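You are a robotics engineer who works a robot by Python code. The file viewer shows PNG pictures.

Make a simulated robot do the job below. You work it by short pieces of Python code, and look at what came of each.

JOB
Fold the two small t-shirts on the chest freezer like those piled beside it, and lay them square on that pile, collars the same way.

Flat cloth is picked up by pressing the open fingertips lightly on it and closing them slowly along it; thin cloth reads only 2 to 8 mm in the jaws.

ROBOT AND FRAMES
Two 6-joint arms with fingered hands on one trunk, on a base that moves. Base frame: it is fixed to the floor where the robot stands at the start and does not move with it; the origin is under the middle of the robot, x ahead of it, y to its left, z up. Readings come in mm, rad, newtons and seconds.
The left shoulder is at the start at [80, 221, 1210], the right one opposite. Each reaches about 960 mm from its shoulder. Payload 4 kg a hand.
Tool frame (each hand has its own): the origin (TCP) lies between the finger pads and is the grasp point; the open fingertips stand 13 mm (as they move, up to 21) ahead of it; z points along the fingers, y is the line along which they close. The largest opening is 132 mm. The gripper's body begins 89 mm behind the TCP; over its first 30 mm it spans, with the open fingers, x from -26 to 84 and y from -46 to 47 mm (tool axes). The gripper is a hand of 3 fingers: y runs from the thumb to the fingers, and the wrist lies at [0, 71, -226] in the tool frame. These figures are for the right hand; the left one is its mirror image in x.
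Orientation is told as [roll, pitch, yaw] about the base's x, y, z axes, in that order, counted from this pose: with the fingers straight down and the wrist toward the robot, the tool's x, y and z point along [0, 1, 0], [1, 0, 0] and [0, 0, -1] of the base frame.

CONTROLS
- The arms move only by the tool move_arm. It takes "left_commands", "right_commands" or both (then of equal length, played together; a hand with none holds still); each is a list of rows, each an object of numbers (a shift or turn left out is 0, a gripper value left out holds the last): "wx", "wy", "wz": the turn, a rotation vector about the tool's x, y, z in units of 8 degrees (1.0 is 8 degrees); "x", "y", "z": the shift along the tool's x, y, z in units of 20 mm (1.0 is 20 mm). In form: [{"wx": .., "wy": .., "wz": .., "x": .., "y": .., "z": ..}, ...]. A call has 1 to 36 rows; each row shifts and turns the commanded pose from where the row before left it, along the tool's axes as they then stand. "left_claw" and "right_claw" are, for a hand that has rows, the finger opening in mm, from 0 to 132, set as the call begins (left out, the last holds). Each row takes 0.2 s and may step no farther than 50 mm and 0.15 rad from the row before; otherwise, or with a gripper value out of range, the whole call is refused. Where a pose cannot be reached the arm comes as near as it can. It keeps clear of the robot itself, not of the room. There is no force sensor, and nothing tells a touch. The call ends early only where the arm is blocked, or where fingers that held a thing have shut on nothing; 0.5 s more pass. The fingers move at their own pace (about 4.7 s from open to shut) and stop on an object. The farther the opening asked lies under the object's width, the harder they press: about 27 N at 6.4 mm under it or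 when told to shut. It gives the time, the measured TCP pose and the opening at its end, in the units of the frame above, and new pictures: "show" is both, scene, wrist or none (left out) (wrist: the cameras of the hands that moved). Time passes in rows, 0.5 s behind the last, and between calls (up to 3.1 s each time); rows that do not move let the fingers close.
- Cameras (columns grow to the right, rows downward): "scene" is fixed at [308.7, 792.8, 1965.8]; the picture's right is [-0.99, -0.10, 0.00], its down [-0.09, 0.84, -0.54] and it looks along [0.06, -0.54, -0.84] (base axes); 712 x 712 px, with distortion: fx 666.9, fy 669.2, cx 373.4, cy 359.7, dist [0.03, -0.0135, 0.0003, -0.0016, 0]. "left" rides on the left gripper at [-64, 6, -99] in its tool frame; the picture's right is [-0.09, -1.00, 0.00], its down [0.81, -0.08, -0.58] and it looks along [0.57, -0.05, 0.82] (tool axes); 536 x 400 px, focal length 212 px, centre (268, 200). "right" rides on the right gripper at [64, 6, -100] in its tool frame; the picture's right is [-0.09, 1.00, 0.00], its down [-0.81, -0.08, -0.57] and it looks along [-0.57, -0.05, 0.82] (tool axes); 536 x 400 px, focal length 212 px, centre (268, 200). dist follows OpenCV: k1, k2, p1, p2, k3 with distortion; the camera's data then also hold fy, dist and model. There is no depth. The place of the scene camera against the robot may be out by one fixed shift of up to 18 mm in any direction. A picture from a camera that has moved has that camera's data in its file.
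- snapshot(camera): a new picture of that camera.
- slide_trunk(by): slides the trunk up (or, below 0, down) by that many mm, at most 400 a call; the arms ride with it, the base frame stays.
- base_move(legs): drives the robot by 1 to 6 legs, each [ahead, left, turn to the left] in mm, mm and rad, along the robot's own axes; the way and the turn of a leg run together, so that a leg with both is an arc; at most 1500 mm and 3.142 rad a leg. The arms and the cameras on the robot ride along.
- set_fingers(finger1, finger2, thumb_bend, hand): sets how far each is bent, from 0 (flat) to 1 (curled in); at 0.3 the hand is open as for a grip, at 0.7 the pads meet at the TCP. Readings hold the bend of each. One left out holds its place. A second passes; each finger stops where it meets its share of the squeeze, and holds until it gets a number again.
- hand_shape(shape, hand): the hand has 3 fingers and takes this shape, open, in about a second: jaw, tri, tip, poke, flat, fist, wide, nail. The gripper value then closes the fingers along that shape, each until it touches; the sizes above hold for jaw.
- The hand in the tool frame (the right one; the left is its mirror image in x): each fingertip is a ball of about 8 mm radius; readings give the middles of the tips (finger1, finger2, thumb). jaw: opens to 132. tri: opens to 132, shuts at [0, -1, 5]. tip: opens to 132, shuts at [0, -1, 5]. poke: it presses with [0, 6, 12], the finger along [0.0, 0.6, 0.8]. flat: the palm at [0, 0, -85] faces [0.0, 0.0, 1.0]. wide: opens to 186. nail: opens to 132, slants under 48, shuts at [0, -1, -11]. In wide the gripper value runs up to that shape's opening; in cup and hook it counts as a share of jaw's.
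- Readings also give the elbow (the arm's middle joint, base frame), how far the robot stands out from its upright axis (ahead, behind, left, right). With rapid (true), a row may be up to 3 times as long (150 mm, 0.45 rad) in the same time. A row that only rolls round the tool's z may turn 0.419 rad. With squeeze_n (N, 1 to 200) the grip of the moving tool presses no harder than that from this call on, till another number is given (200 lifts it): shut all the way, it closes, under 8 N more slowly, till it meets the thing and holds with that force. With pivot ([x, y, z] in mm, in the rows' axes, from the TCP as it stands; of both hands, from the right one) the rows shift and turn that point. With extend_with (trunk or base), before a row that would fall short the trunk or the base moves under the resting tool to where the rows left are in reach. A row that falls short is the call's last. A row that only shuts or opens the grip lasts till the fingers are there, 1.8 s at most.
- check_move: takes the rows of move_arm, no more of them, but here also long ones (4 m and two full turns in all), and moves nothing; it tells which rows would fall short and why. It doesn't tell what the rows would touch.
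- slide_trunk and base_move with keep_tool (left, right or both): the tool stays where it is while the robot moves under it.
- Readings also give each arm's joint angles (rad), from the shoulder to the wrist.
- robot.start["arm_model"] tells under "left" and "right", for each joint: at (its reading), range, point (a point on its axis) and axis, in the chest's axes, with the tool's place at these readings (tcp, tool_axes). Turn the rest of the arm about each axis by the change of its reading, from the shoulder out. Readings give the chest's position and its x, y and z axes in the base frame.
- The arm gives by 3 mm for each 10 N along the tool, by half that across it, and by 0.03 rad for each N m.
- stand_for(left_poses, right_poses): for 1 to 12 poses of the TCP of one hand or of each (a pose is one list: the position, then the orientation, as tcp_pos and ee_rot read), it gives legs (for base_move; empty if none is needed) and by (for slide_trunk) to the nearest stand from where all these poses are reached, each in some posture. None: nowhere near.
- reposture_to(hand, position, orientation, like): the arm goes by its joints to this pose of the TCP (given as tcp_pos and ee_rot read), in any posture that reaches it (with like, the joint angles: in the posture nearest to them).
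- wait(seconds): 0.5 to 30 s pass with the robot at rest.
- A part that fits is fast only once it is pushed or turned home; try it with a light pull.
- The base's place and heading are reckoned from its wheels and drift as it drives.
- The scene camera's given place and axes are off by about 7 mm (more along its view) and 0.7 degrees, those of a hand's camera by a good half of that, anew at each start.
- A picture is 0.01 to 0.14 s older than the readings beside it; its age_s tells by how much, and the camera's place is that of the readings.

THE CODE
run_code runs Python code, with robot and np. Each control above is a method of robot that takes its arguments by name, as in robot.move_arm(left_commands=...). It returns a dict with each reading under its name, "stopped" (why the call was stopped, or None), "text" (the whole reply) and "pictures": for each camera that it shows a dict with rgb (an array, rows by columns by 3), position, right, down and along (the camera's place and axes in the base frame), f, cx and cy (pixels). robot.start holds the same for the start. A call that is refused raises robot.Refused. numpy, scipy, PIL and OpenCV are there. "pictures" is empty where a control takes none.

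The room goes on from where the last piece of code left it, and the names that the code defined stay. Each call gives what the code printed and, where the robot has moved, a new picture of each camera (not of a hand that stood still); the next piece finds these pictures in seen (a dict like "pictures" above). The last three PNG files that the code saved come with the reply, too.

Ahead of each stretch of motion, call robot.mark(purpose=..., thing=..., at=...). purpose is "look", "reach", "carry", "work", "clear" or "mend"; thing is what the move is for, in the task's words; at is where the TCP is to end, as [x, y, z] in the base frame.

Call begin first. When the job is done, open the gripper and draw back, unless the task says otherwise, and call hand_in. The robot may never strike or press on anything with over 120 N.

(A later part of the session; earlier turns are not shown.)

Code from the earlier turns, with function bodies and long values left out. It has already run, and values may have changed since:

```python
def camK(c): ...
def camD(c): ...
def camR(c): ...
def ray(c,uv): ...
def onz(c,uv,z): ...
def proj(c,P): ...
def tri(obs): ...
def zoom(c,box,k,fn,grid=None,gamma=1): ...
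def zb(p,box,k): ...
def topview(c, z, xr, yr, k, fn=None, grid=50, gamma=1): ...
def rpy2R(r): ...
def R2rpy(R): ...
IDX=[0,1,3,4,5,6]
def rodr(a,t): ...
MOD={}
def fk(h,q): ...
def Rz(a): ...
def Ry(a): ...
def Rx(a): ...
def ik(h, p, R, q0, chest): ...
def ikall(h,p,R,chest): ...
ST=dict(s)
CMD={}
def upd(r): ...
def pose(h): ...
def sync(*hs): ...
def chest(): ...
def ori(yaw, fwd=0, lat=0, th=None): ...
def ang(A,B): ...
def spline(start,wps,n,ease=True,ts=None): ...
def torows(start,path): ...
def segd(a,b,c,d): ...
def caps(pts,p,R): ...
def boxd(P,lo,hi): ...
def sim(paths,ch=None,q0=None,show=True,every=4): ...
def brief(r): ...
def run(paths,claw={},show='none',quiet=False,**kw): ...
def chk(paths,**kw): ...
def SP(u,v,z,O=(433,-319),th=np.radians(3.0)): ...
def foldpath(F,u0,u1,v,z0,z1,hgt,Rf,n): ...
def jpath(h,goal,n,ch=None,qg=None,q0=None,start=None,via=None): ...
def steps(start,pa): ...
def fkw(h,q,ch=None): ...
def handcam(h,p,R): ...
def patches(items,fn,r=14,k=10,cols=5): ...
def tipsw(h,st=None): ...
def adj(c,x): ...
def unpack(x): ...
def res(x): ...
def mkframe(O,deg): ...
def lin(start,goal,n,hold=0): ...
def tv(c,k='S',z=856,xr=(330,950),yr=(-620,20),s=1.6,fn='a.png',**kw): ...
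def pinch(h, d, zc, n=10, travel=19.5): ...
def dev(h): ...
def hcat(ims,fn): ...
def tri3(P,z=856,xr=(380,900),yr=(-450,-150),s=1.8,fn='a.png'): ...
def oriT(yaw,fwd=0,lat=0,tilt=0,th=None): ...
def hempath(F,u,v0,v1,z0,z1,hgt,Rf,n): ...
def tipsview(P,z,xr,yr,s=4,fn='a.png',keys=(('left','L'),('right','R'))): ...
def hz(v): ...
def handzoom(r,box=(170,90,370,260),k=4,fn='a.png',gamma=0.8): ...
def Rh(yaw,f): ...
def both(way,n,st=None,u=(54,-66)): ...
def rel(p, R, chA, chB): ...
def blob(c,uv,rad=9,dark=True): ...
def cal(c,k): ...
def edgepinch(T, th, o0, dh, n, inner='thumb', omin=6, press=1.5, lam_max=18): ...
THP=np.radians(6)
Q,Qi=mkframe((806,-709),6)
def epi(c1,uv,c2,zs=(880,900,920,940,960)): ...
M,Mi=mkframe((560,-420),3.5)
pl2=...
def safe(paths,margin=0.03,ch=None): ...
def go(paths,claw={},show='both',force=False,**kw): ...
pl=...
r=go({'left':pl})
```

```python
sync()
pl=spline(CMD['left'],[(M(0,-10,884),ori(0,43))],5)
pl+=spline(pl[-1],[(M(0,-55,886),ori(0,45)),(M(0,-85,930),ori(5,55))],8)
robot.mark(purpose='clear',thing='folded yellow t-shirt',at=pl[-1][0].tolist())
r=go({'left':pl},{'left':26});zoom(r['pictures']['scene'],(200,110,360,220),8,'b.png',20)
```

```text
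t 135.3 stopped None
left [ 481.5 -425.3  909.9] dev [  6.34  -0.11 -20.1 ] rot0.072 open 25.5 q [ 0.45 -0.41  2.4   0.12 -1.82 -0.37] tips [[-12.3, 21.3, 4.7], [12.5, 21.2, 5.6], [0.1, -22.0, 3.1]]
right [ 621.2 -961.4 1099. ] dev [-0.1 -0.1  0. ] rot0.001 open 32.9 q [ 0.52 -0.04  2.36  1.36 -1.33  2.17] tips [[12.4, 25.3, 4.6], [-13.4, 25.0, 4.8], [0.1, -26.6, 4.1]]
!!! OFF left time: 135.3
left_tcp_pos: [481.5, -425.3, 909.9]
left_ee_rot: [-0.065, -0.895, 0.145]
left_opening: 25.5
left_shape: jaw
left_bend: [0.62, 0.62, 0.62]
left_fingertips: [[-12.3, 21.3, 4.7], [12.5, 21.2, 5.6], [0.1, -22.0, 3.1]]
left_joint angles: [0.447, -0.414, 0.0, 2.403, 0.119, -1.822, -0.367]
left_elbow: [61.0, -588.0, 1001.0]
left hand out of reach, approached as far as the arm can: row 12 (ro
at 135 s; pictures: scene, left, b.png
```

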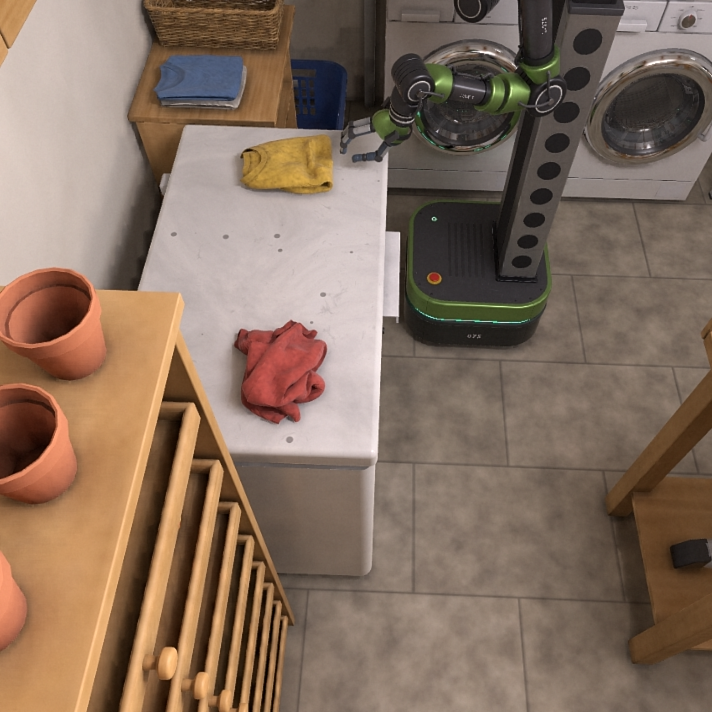

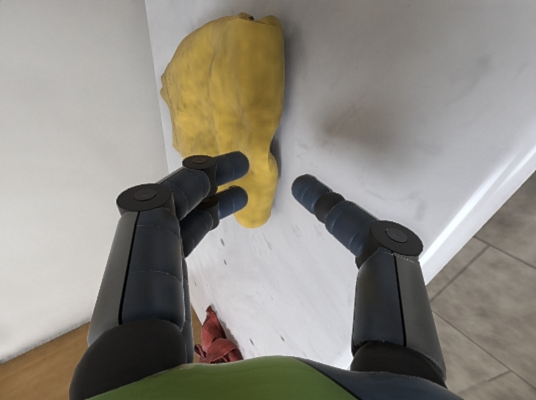

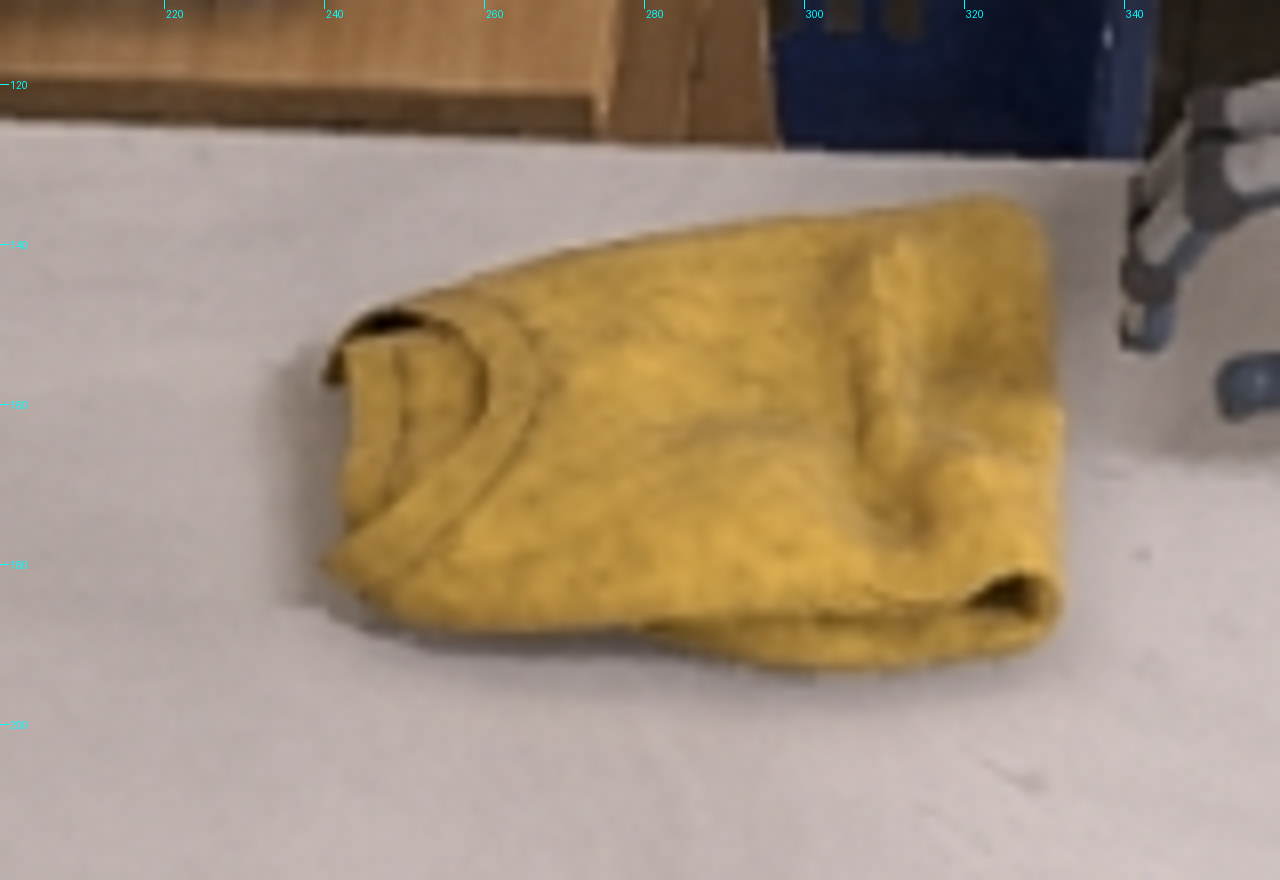

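```python
print(r['text'][300:])
S7=seen['scene'];tv(S7,z=865,xr=(450,850),yr=(-600,-250),s=2.8)
zoom(seen['left'],(140,0,340,240),4,'c.png',20,0.7)
```

```text
t_elbow: [61.0, -588.0, 1001.0]
left hand out of reach, approached as far as the arm can: row 12 (row 12: the arm would meet the robot's body; short by 11.0 mm and 0.035 rad)
right_tcp_pos: [621.2, -961.4, 1099.0]
right_ee_rot: [0.258, 0.866, -2.149]
right_opening: 32.9
right_shape: jaw
right_bend: [0.6, 0.6, 0.6]
right_fingertips: [[12.4, 25.3, 4.6], [-13.4, 25.0, 4.8], [0.1, -26.6, 4.1]]
right_joint angles: [0.52, -0.042, 0.0, 2.356, 1.363, -1.335, 2.169]
right_elbow: [208.0, -983.0, 984.0]
left joints allow a turn about the tool's z of: [0.0, -1.222]
trunk travel left (down, up): [-612.0, 228.0]
robot x, y, heading: [95.7, -757.6, 0.056]
stands out: [540.0, 290.0, 360.0, 440.0]
chest position: [96.6, -757.5, 1359.8]
chest axes: [[0.9984, 0.057, -0.0009], [-0.057, 0.9984, 0.0003], [0.0009, -0.0002, 1.0]]
at 135 s; pictures: a.png, c.png
```

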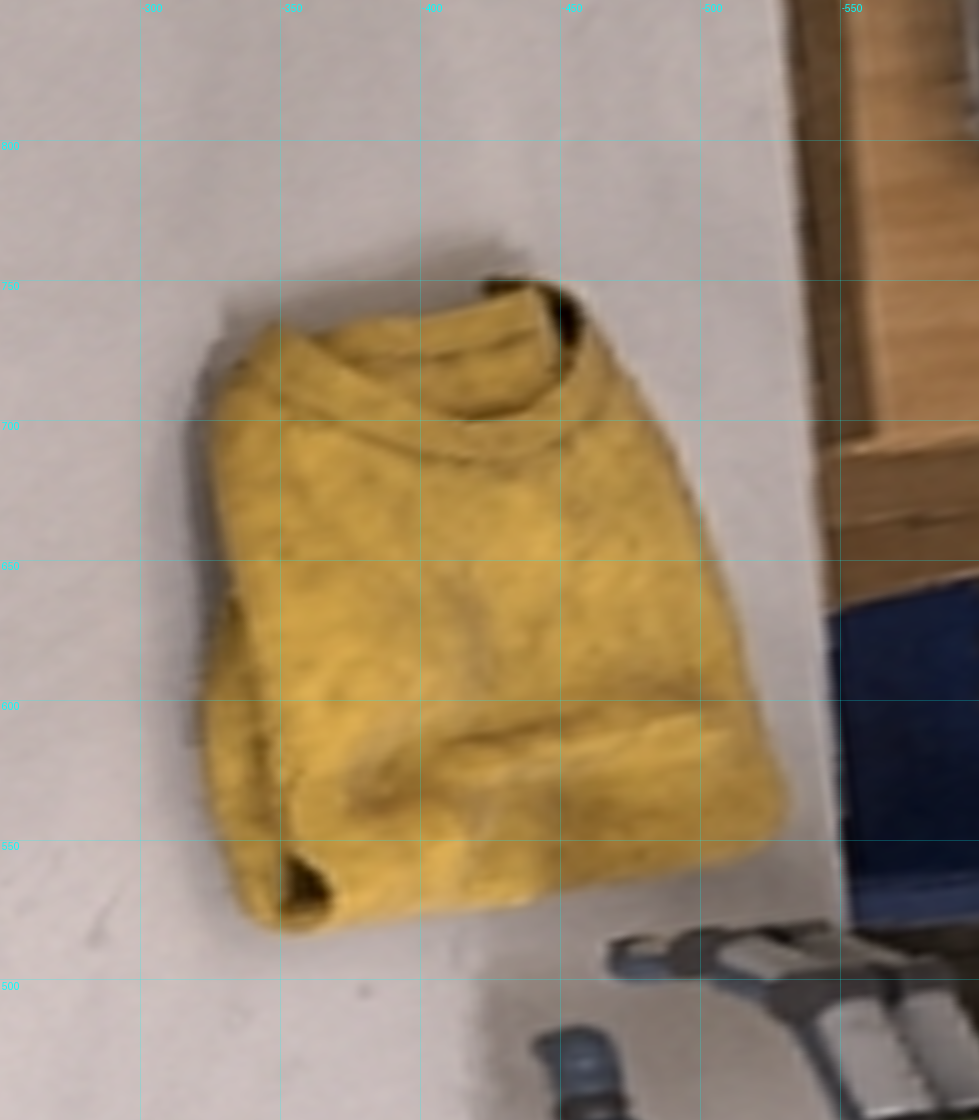

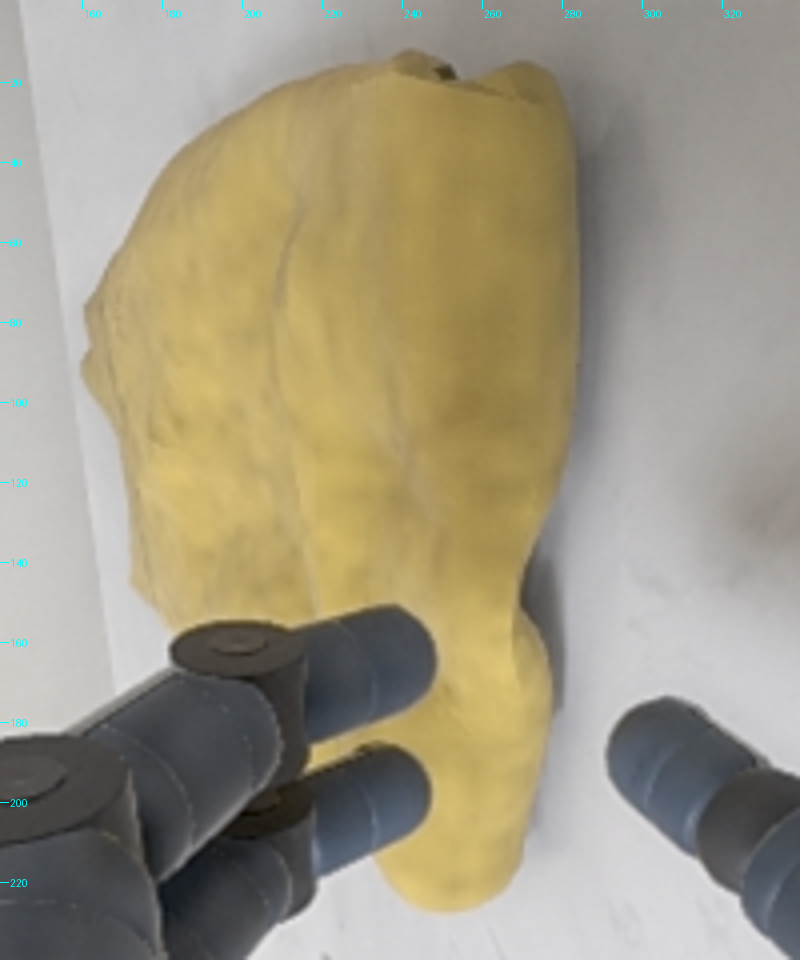

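```python
cs=cal(S7,'S');cl=cal(seen['left'],'L')
print(tri([(cs,(330,186)),(cl,(255,226))]),tri([(cs,(328.5,136)),(cl,(262,15))]),tri([(cs,(240,180)),(cl,(172,146))]),tri([(cs,(240,157)),(cl,(159,91))]))
K,Ki=mkframe((531,-430),10);THK=np.radians(10)
def cornerhands(K,THK,uL,uR,aL=45,aR=50,depth=46,dh=9,o0=60,n=12):
    out={}
    for h,u,a in(('left',uL,-aL),('right',uR,aR)):
        sg=np.sign(u);T=K(u-sg*depth*0.707,depth*0.707,858+dh)
        out[h]=edgepinch(T,THK+np.radians(a),o0,dh,n,omin=8)
    return out
cp=cornerhands(K,THK,88,-88)
def Rc(h,f,th,aL=45,aR=50,tilt=15): return oriT(180-aL if h=='left' else -180+aR,f,0,tilt,th)
for by in(-757,-680):
    ch=(97,by,1360,0.057);print(by)
    pa={h:[cp[h][0](60,22),cp[h][1][-1],(K(s_*62,120,1080),Rc(h,15,THK)),(Q(s_*62,190,1100),Rc(h,30,THP)),(Q(s_*62,25,905),Rc(h,10,THP))] for h,s_ in(('left',1),('right',-1))}
    sim(pa,ch,{'left':[.3,0,0,2,.5,-1.5,2.3],'right':[-.8,0,0,2,.3,-1.5,2.8]},every=1)
```

```text
(array([ 520.27, -342.15,  876.74]), [1.1455591753717145, 1.145559175371496]) (array([ 545.25, -502.94,  883.94]), [0.13148524842093534, 0.13148524842103454]) (array([ 729.21, -332.2 ,  883.8 ]), [3.2961734265624196, 3.296173426562237]) (array([ 744.27, -405.77,  888.03]), [4.7076481182029015, 4.707648118202768])
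-757
 0 | l [ 522 -347  889] q[ 0.65  0.02  2.01  0.79 -1.71  2.07] e0 dq0.35 freezer100 | r [ 553 -513  889] q[-0.81  0.34  1.59  0.14 -1.13  2.96] e0 dq0.41 freezer100  self91 
 1 | l [ 543 -362  866] q[ 0.69 -0.02  1.92  0.98 -1.57  1.96] e0 dq0.18 freezer72 | r [ 566 -490  866] q[-0.81  0.27  1.55  0.21 -0.83  2.9 ] e0 dq0.30 freezer72  self73 
 2 | l [ 638 -348 1080] q[ 0.6   0.32  2.1   1.   -1.64  2.29] e0 dq0.34 freezer127 | r [ 660 -470 1080] q[-0.76  0.58  1.66  0.12 -1.11  2.82] e0 dq0.31 freezer242  self63 
 3 | l [ 988 -627 1100] q[-0.09  0.85  1.07  0.75 -0.75  2.06] e0 dq1.02 wall134 | r [1001 -751 1100] q[-0.11  0.94  0.91  0.92 -0.82  1.84] e0 dq0.98 wall126  self63 
 4 | l [ 824 -645  905] q[-0.12  0.43  1.39  0.62 -0.91  2.32] e0 dq0.42 table78 | r [ 837 -768  905] q[-0.12  0.5   1.29  0.76 -1.    2.12] e0 dq0.44 basket19  self63 
-680
 0 | l [ 522 -347  889] q[ 0.47 -0.09  2.13  0.72 -1.61  2.2 ] e0 dq0.22 freezer100 | r [ 553 -513  889] q[-0.7   0.19  1.79  0.23 -1.2   2.86] e0 dq0.30 freezer100  self91 
 1 | l [ 543 -362  866] q[ 0.51 -0.15  2.04  0.91 -1.44  2.06] e0 dq0.19 freezer72 | r [ 566 -490  866] q[-0.69  0.13  1.74  0.33 -0.91  2.78] e0 dq0.30 freezer72  self73 
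 2 | l [ 638 -348 1080] q[ 0.43  0.24  2.23  0.88 -1.58  2.39] e0 dq0.38 freezer122 | r [ 660 -470 1080] q[-0.65  0.46  1.87  0.22 -1.21  2.74] e0 dq0.34 freezer201  self63 
 3 | l [ 988 -627 1100] q[-0.21  0.88  1.02  0.62 -0.66  2.17] e0 dq1.21 wall134 | r [1001 -751 1100] q[ 0.01  0.91  0.98  0.99 -0.93  1.79] e0 dq0.96 wall126  self63 
 4 | l [ 824 -645  905] q[-0.27  0.46  1.34  0.49 -0.82  2.46] e0 dq0.42 table78 | r [ 837 -768  905] q[ 0.02  0.47  1.33  0.84 -1.11  2.02] e0 dq0.44 basket19  self63
at 135 s; pictures: none, as the robot has not moved
```

```python
sync()
K,Ki=mkframe((532,-427),9.5);THK=np.radians(9.5)
cp=cornerhands(K,THK,87,-87,aL=42,aR=53)
hl=cp['left'][0](60,36);hr=cp['right'][0](60,36)
up=lambda g,d:(g[0]+np.array([0,0,d]),g[1])
pl=jpath('left',up(hl,25),20,qg=[.6,0,0,2,.8,-1.7,2.1],via=[0.05,0.12,0,0.0,0,0.05,0]);pl+=spline(pl[-1],[hl],3)
pr=spline(CMD['right'],[((600,-760,1040),ori(-120,25,18)),(hr[0]+[5,-40,45],ori(-119,8,8)),hr],23,ts=[.4,.8,1])
sim({'left':pl,'right':pr},every=2);print(safe({'left':pl,'right':pr}));chk({'left':pl,'right':pr})
print([round(min((p+R@np.array(k))[2] for k in([0,-65,-50],[0,-42,5],[0,42,5],[0,65,-50]))) for p,R in pl])
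```

```text
0 | l [ 491 -414  915] q[ 0.46 -0.38  2.39  0.14 -1.82 -0.3 ] e0 dq0.07 freezer84 | r [ 620 -950 1096] q[ 0.47 -0.04  2.36  1.32 -1.33  2.18] e0 dq0.05 basket200  self285 
 2 | l [ 512 -385  930] q[ 0.48 -0.32  2.37  0.19 -1.8  -0.11] e0 dq0.10 freezer94 | r [ 618 -919 1089] q[ 0.37 -0.06  2.39  1.2  -1.31  2.22] e0 dq0.06 basket196  self283 
 4 | l [ 532 -348  948] q[ 0.52 -0.24  2.34  0.25 -1.78  0.14] e0 dq0.13 freezer108 | r [ 614 -880 1078] q[ 0.22 -0.06  2.41  1.05 -1.3   2.28] e0 dq0.08 basket190  self287 
 6 | l [ 547 -312  964] q[ 0.55 -0.16  2.3   0.33 -1.77  0.43] e0 dq0.15 freezer124 | r [ 609 -832 1064] q[ 0.03 -0.05  2.41  0.87 -1.28  2.36] e0 dq0.10 basket181  self296 
 8 | l [ 553 -284  972] q[ 0.59 -0.09  2.26  0.41 -1.75  0.75] e0 dq0.16 freezer138 | r [ 603 -780 1047] q[-0.17 -0.02  2.38  0.66 -1.28  2.46] e0 dq0.10 basket179  self304 
10 | l [ 552 -272  969] q[ 0.61 -0.03  2.22  0.5  -1.74  1.07] e0 dq0.16 freezer147 | r [ 594 -720 1026] q[-0.37  0.04  2.29  0.48 -1.28  2.58] e0 dq0.10 basket192  self303 
12 | l [ 547 -277  957] q[ 0.63  0.01  2.18  0.58 -1.74  1.39] e0 dq0.16 freezer149 | r [ 581 -653 1000] q[-0.55  0.12  2.16  0.33 -1.27  2.7 ] e0 dq0.09 table219  self257 
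14 | l [ 539 -295  943] q[ 0.64  0.04  2.15  0.66 -1.75  1.68] e0 dq0.14 freezer146 | r [ 568 -593  974] q[-0.68  0.2   2.    0.24 -1.25  2.79] e0 dq0.08 freezer184  self192 
16 | l [ 531 -318  933] q[ 0.65  0.05  2.12  0.72 -1.76  1.93] e0 dq0.12 freezer143 | r [ 561 -553  950] q[-0.75  0.28  1.84  0.21 -1.25  2.84] e0 dq0.07 freezer160  self144 
18 | l [ 525 -339  929] q[ 0.65  0.06  2.1   0.77 -1.77  2.11] e0 dq0.09 freezer140 | r [ 557 -530  930] q[-0.78  0.32  1.73  0.19 -1.21  2.87] e0 dq0.05 freezer141  self113 
20 | l [ 522 -347  920] q[ 0.65  0.05  2.08  0.79 -1.75  2.17] e0 dq0.02 freezer132 | r [ 556 -516  915] q[-0.8   0.34  1.65  0.18 -1.18  2.9 ] e0 dq0.04 freezer126  self96 
22 | l [ 522 -347  903] q[ 0.65  0.03  2.04  0.78 -1.72  2.13] e0 dq0.02 freezer114 | r [ 555 -510  903] q[-0.81  0.36  1.6   0.18 -1.17  2.91] e0 dq0.02 freezer114  self89 
left step too long 22.870896655711913 0.167588447102417
False
every row is in reach
left fingertips at the last pose, as now bent (base frame): [[512.0, -326.0, 895.0], [499.0, -346.0, 895.0], [541.0, -359.0, 901.0]]
right fingertips at the last pose, as now bent (base frame): [[556.0, -536.0, 894.0], [534.0, -525.0, 894.0], [568.0, -486.0, 901.0]]
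[879, 886, 893, 902, 911, 921, 930, 938, 943, 946, 947, 946, 943, 940, 936, 933, 927, 922, 919, 918, 911, 900, 893]
at 135 s; pictures: scene
```

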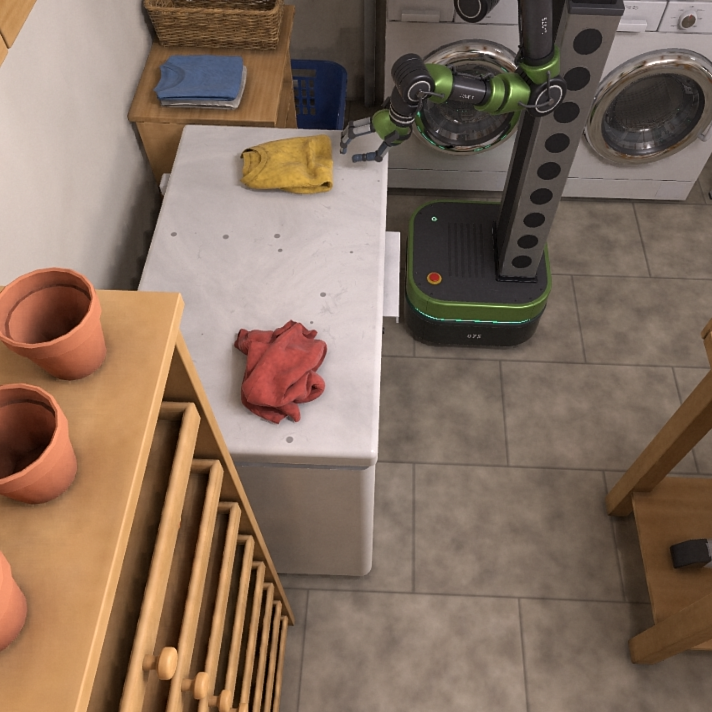

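```python
pl=jpath('left',up(hl,25),24,qg=[.6,0,0,2,.8,-1.7,2.1],via=[0.0,0.10,0,0.0,0,0.05,0]);pl+=spline(pl[-1],[hl],3)
pr=spline(CMD['right'],[((600,-760,1040),ori(-120,25,18)),(hr[0]+[5,-40,45],ori(-119,8,8)),hr],27,ts=[.4,.8,1])
robot.mark(purpose='reach',thing='folded yellow t-shirt, corners of the fold',at=hl[0].tolist())
r=go({'left':pl,'right':pr},{'left':60,'right':60})
tipsview(r['pictures'],865,(460,780),(-560,-290),3)
```

```text
t 141.9 stopped None
left [ 522.5 -346.5  902.7] dev [ 0.09  0.59 -0.07] rot0.009 open 59.2 q [ 0.65  0.02  2.05  0.79 -1.72  2.13] tips [[-12.1, 38.2, 5.5], [12.1, 38.2, 4.9], [0.5, -39.2, 4.3]]
right [ 556.1 -508.7  902.1] dev [ 0.92  1.02 -0.67] rot0.000 open 59.2 q [-0.81  0.35  1.61  0.18 -1.17  2.92] tips [[12.7, 36.8, 4.6], [-13.0, 38.7, 5.9], [0.6, -38.9, 3.9]]
at 142 s; pictures: scene, right, left, a.png
```

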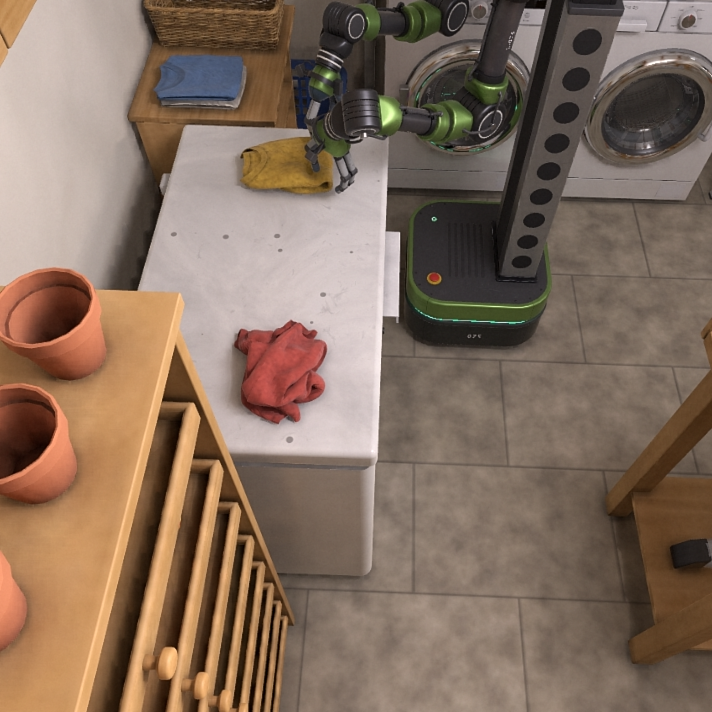

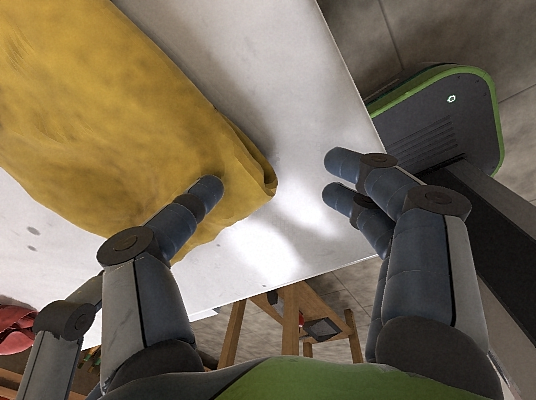

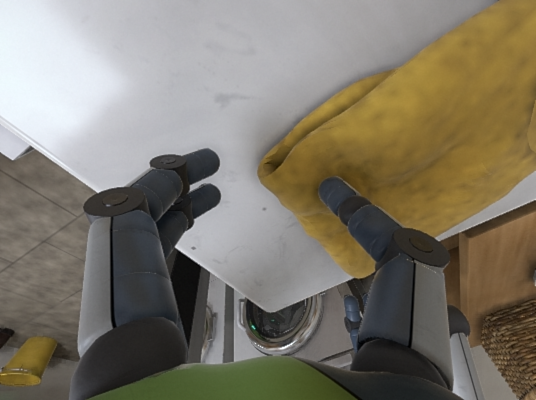

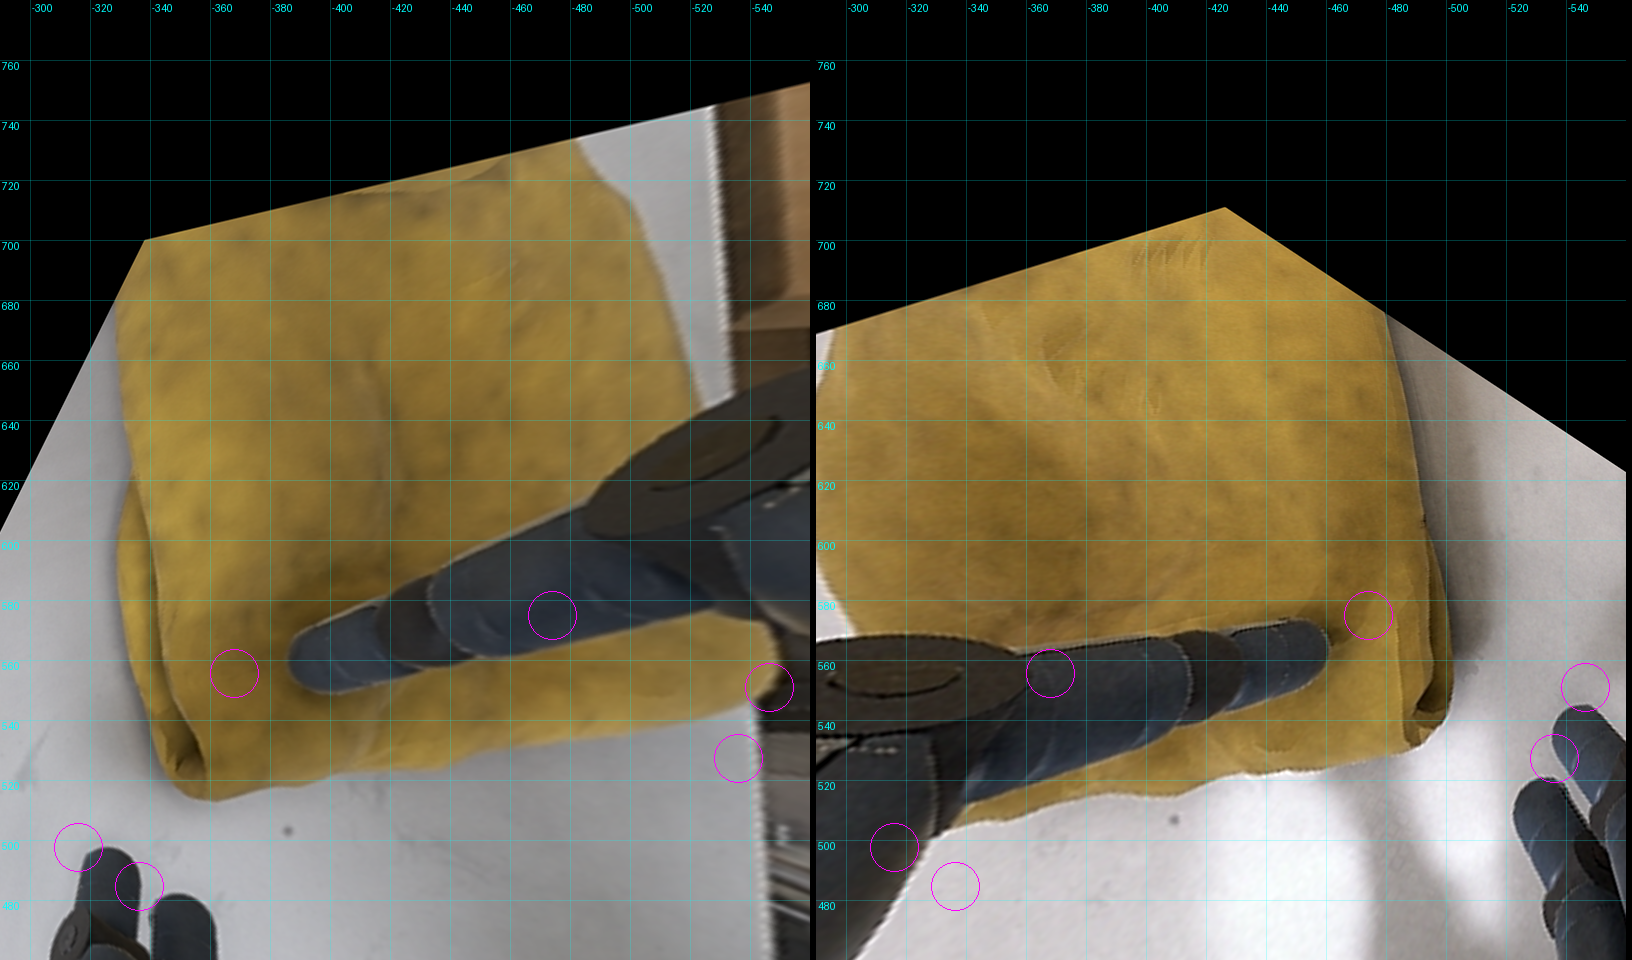

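```python
sh={'left':np.array([0,-2,0.]),'right':np.array([-7,7,0.6])}
pa={h:spline(CMD[h],[(cp[h][0](60,12)[0]+sh[h],cp[h][0](60,12)[1])],3) for h in cp}
r=go(pa,show='none',quiet=True)
pa={h:[(p+sh[h],R) for p,R in cp[h][1]] for h in cp}
robot.mark(purpose='work',thing='folded yellow t-shirt, pinch the corners of the fold',at=pa['left'][-1][0].tolist())
r=go(pa,{'left':0,'right':0});handzoom(r,(150,60,400,290),3.2);zoom(r['pictures']['scene'],(200,110,360,220),8,'b.png',20)
```

```text
t 146.1 stopped None
left [ 544.2 -362.8  867.2] dev [ 0.26 -0.    1.47] rot0.007 open 0.0 q [ 0.69 -0.04  1.94  0.97 -1.53  1.99] tips [[-12.3, 4.4, 7.1], [12.0, 6.8, 6.7], [0.2, -15.6, 5.5]]
right [ 561.3 -479.8  867.6] dev [1.34 0.29 1.27] rot0.000 open 0.0 q [-0.82  0.29  1.54  0.25 -0.84  2.86] tips [[12.4, 4.6, 6.6], [-12.1, 6.3, 6.2], [-0.2, -15.2, 5.4]]
at 146 s; pictures: scene, right, left, a.png, b.png
```

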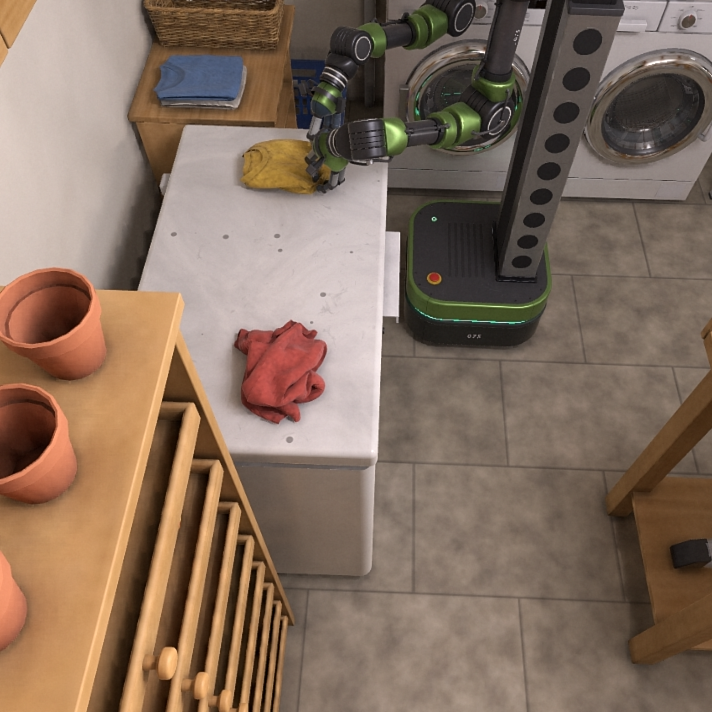

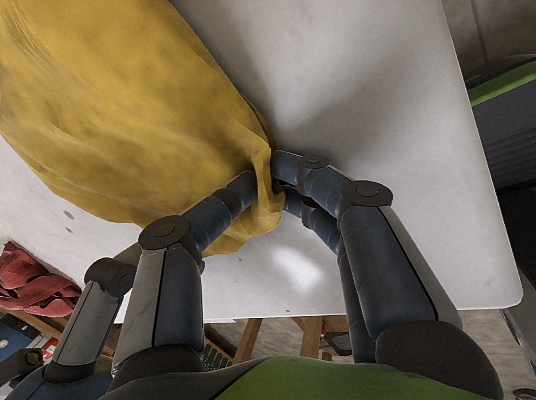

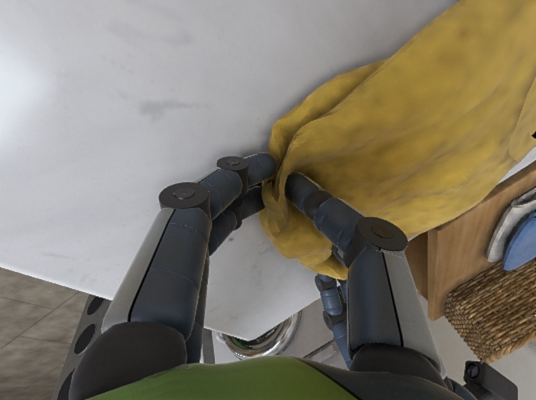

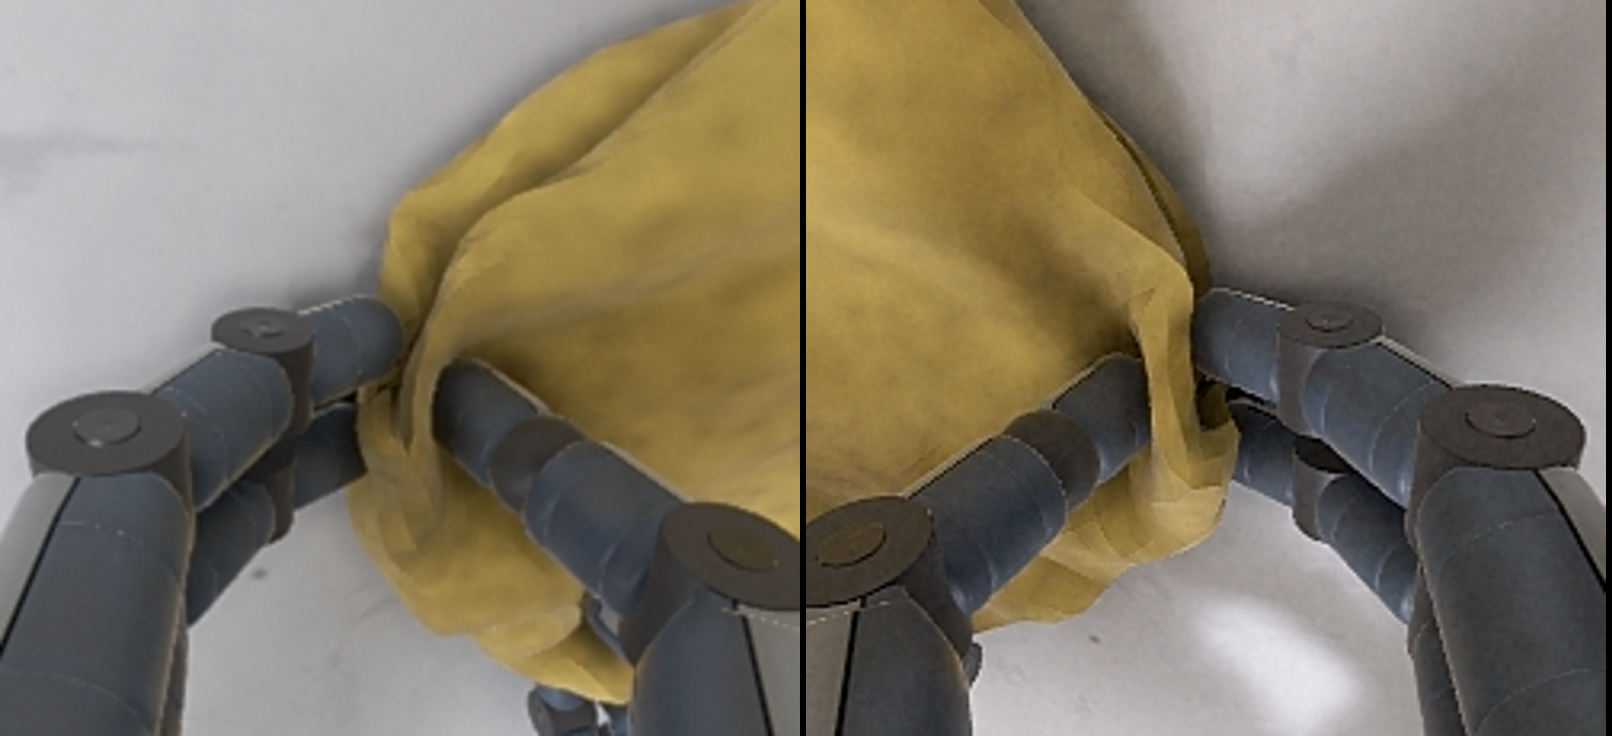

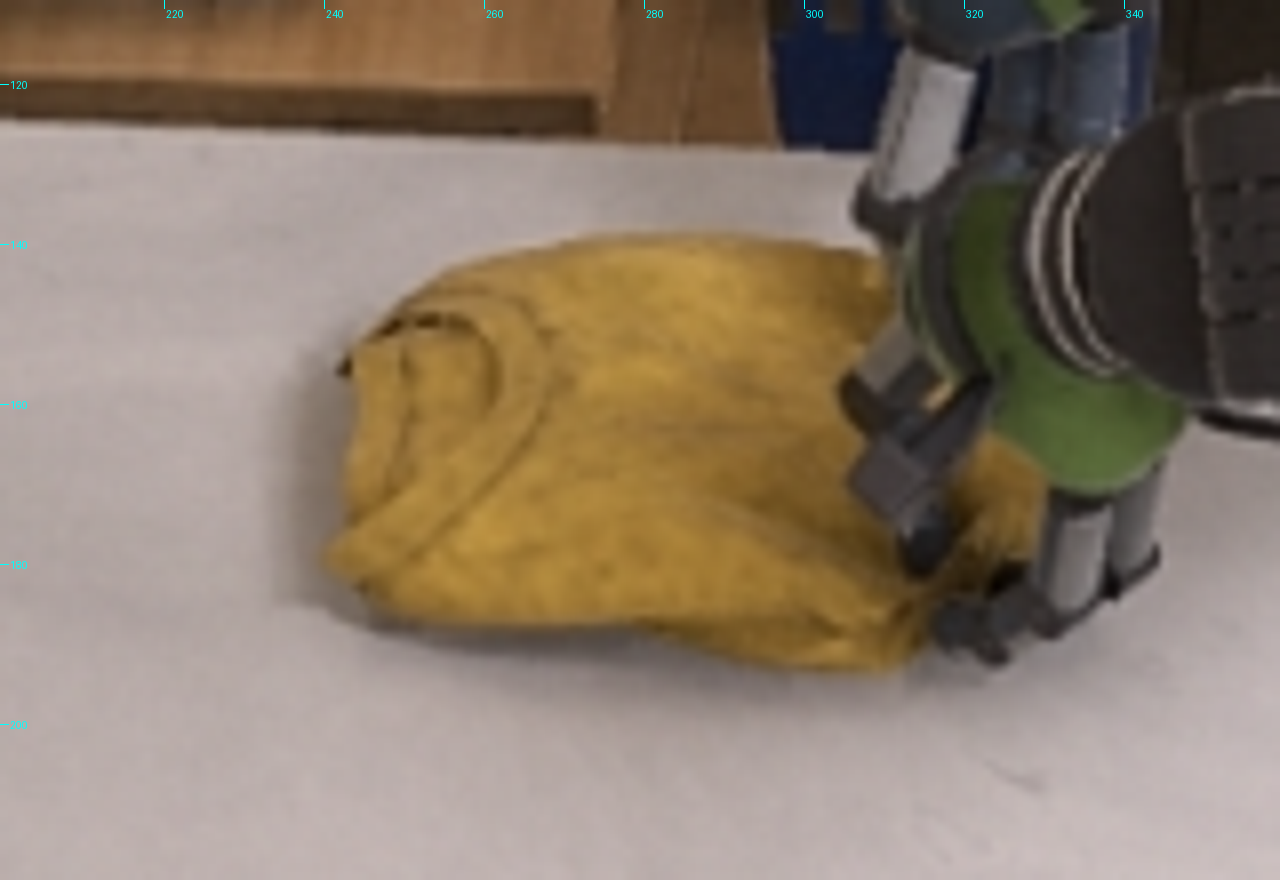

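```python
a=Ki(CMD['left'][0]);b=Ki(CMD['right'][0]);print(a,b)
um=(a[0]+b[0])/2
def two(F,th,way,n,st=None,ts=None):
    return {h:spline((st or CMD)[h],[(F(u0+s_*w,v,z),Rc(h,f,th,42,53,tl)) for u0,w,v,z,f,tl in way],n,ts=ts) for h,s_ in(('left',1),('right',-1))}
pa=two(K,THK,[(um,63,28,900,3,16),(um,65,60,990,8,14),(um,65,115,1060,8,12),(um,65,135,1100,6,10)],16)
sim(pa,every=5)
robot.mark(purpose='carry',thing='folded yellow t-shirt',at=Q(62,25,905).tolist())
r=go(pa);zoom(r['pictures']['scene'],(180,40,340,200),6,'b.png',20)
```

```text
[61.35 22.37] [-56.97  18.82]
 0 | l [ 545 -361  875] q[ 0.68 -0.03  1.95  0.96 -1.54  2.  ] e0 dq0.01 freezer82 | r [ 562 -481  876] q[-0.82  0.29  1.55  0.24 -0.86  2.86] e0 dq0.02 freezer82  self63 
 5 | l [ 564 -354  954] q[ 0.66  0.06  2.09  0.95 -1.62  2.14] e0 dq0.04 freezer159 | r [ 586 -481  953] q[-0.81  0.37  1.66  0.17 -1.03  2.86] e0 dq0.04 freezer159  self68 
10 | l [ 619 -344 1039] q[ 0.58  0.29  2.07  0.9  -1.7   2.33] e0 dq0.05 freezer127 | r [ 640 -473 1039] q[-0.75  0.58  1.6   0.19 -1.19  2.83] e0 dq0.05 freezer242  self66 
15 | l [ 654 -338 1100] q[ 0.52  0.51  1.98  0.84 -1.81  2.47] e0 dq0.03 freezer138 | r [ 676 -467 1100] q[-0.71  0.78  1.46  0.21 -1.32  2.83] e0 dq0.03 freezer260  self62 
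t 150.2 stopped None
left [ 653.8 -337.  1099.9] dev [-0.26  1.45 -0.1 ] rot0.007 open 0.0 q [ 0.53  0.5   2.    0.85 -1.81  2.48] tips [[-13.0, 5.0, 5.7], [12.3, 3.9, 6.7], [0.1, -15.4, 4.8]]
right [ 676.6 -466.  1098.5] dev [ 1.08  0.67 -1.5 ] rot0.005 open 0.0 q [-0.72  0.77  1.48  0.2  -1.33  2.84] tips [[11.4, 1.7, 6.5], [-11.8, 5.4, 6.0], [-0.2, -11.7, 3.4]]
at 150 s; pictures: scene, right, left, b.png
```

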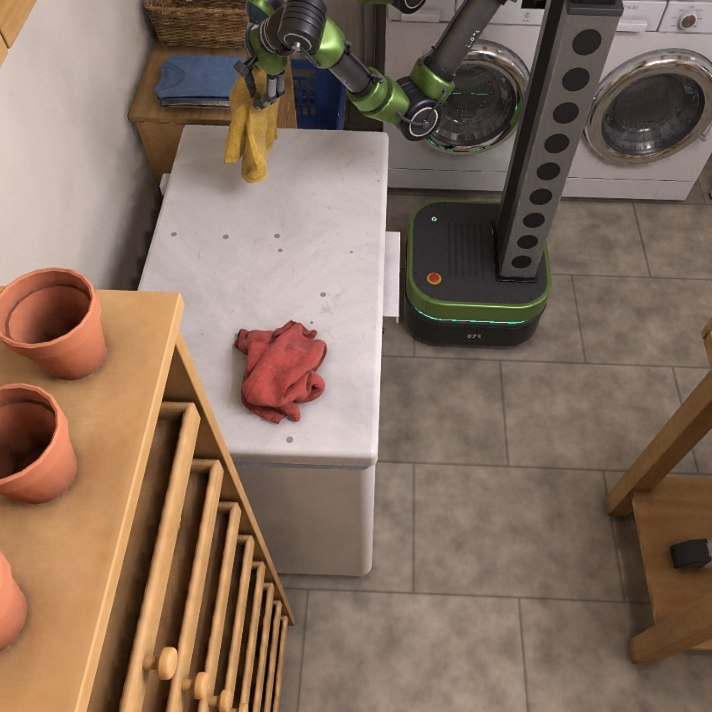

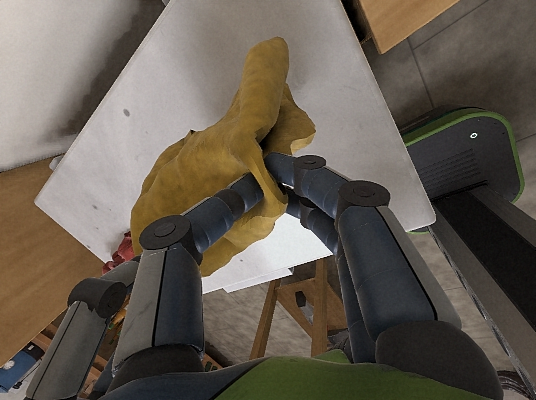

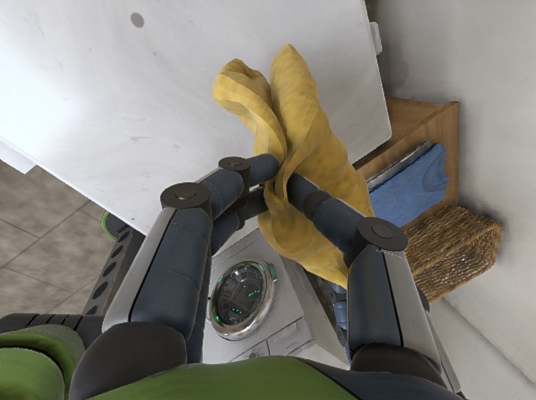

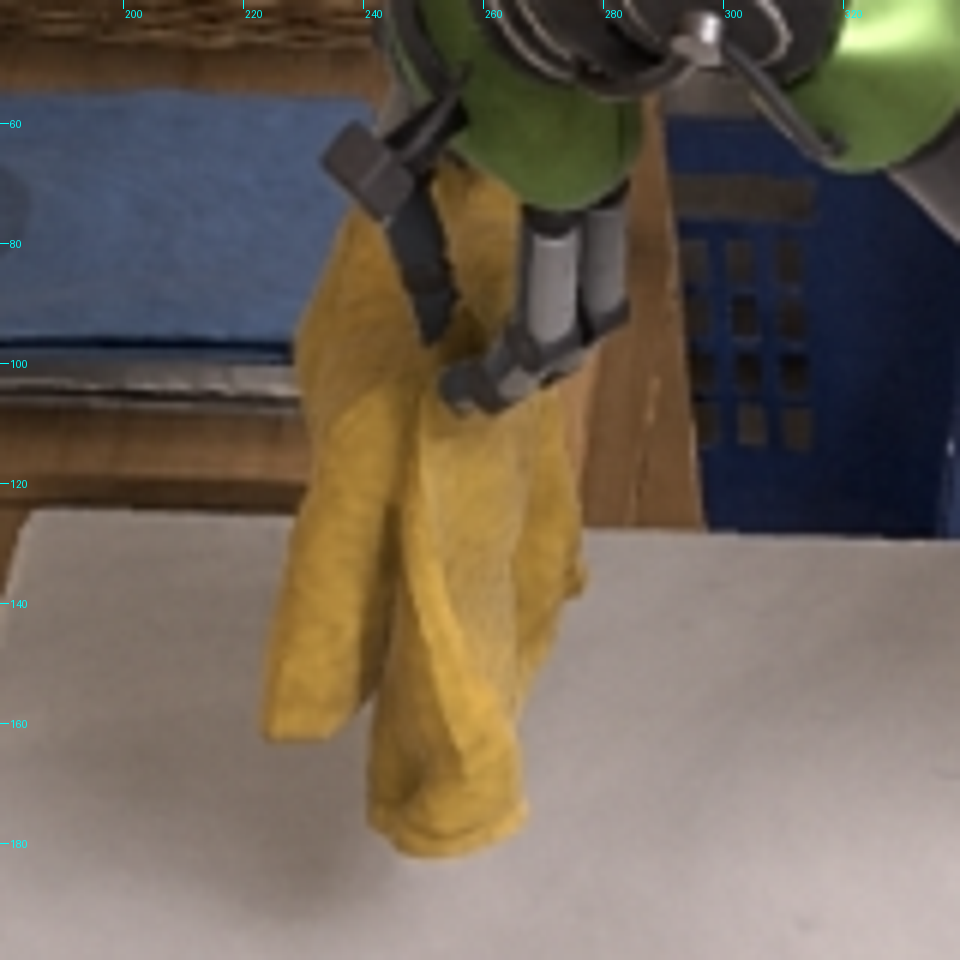

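```python
P=r['pictures'];cs=cal(P['scene'],'S');cl=cal(P['left'],'L');cr=cal(P['right'],'R')
for n,o in[('colL',[(cs,(225,162)),(cl,(290,44))]),('hemL',[(cs,(251,182)),(cl,(236,58))]),('hemL2',[(cs,(266,176)),(cl,(215,85))]),('hemR',[(cs,(277,138)),(cr,(314,135))])]:
    p,e=tri(o);print(n,p,Ki(p),np.round(e,1))
print([Ki(onz(cr,(280,38),z)) for z in(900,920,940)])
handzoom(r,(120,20,380,290),3.2,gamma=0.7)
```

```text
colL [ 741.08 -295.52  963.55] [ 95.16 227.91] [1.1 1.1]
hemL [ 690.71 -283.56  922.81] [115.28 180.21] [4.4 4.4]
hemL2 [ 656.39 -293.32  934.28] [111.31 144.75] [3.6 3.6]
hemR [ 658.25 -466.67  898.23] [-59.96 117.97] [5.9 5.9]
[array([-94.53, 227.53]), array([-96.01, 223.33]), array([-97.5 , 219.12])]
at 150 s; pictures: a.png
```

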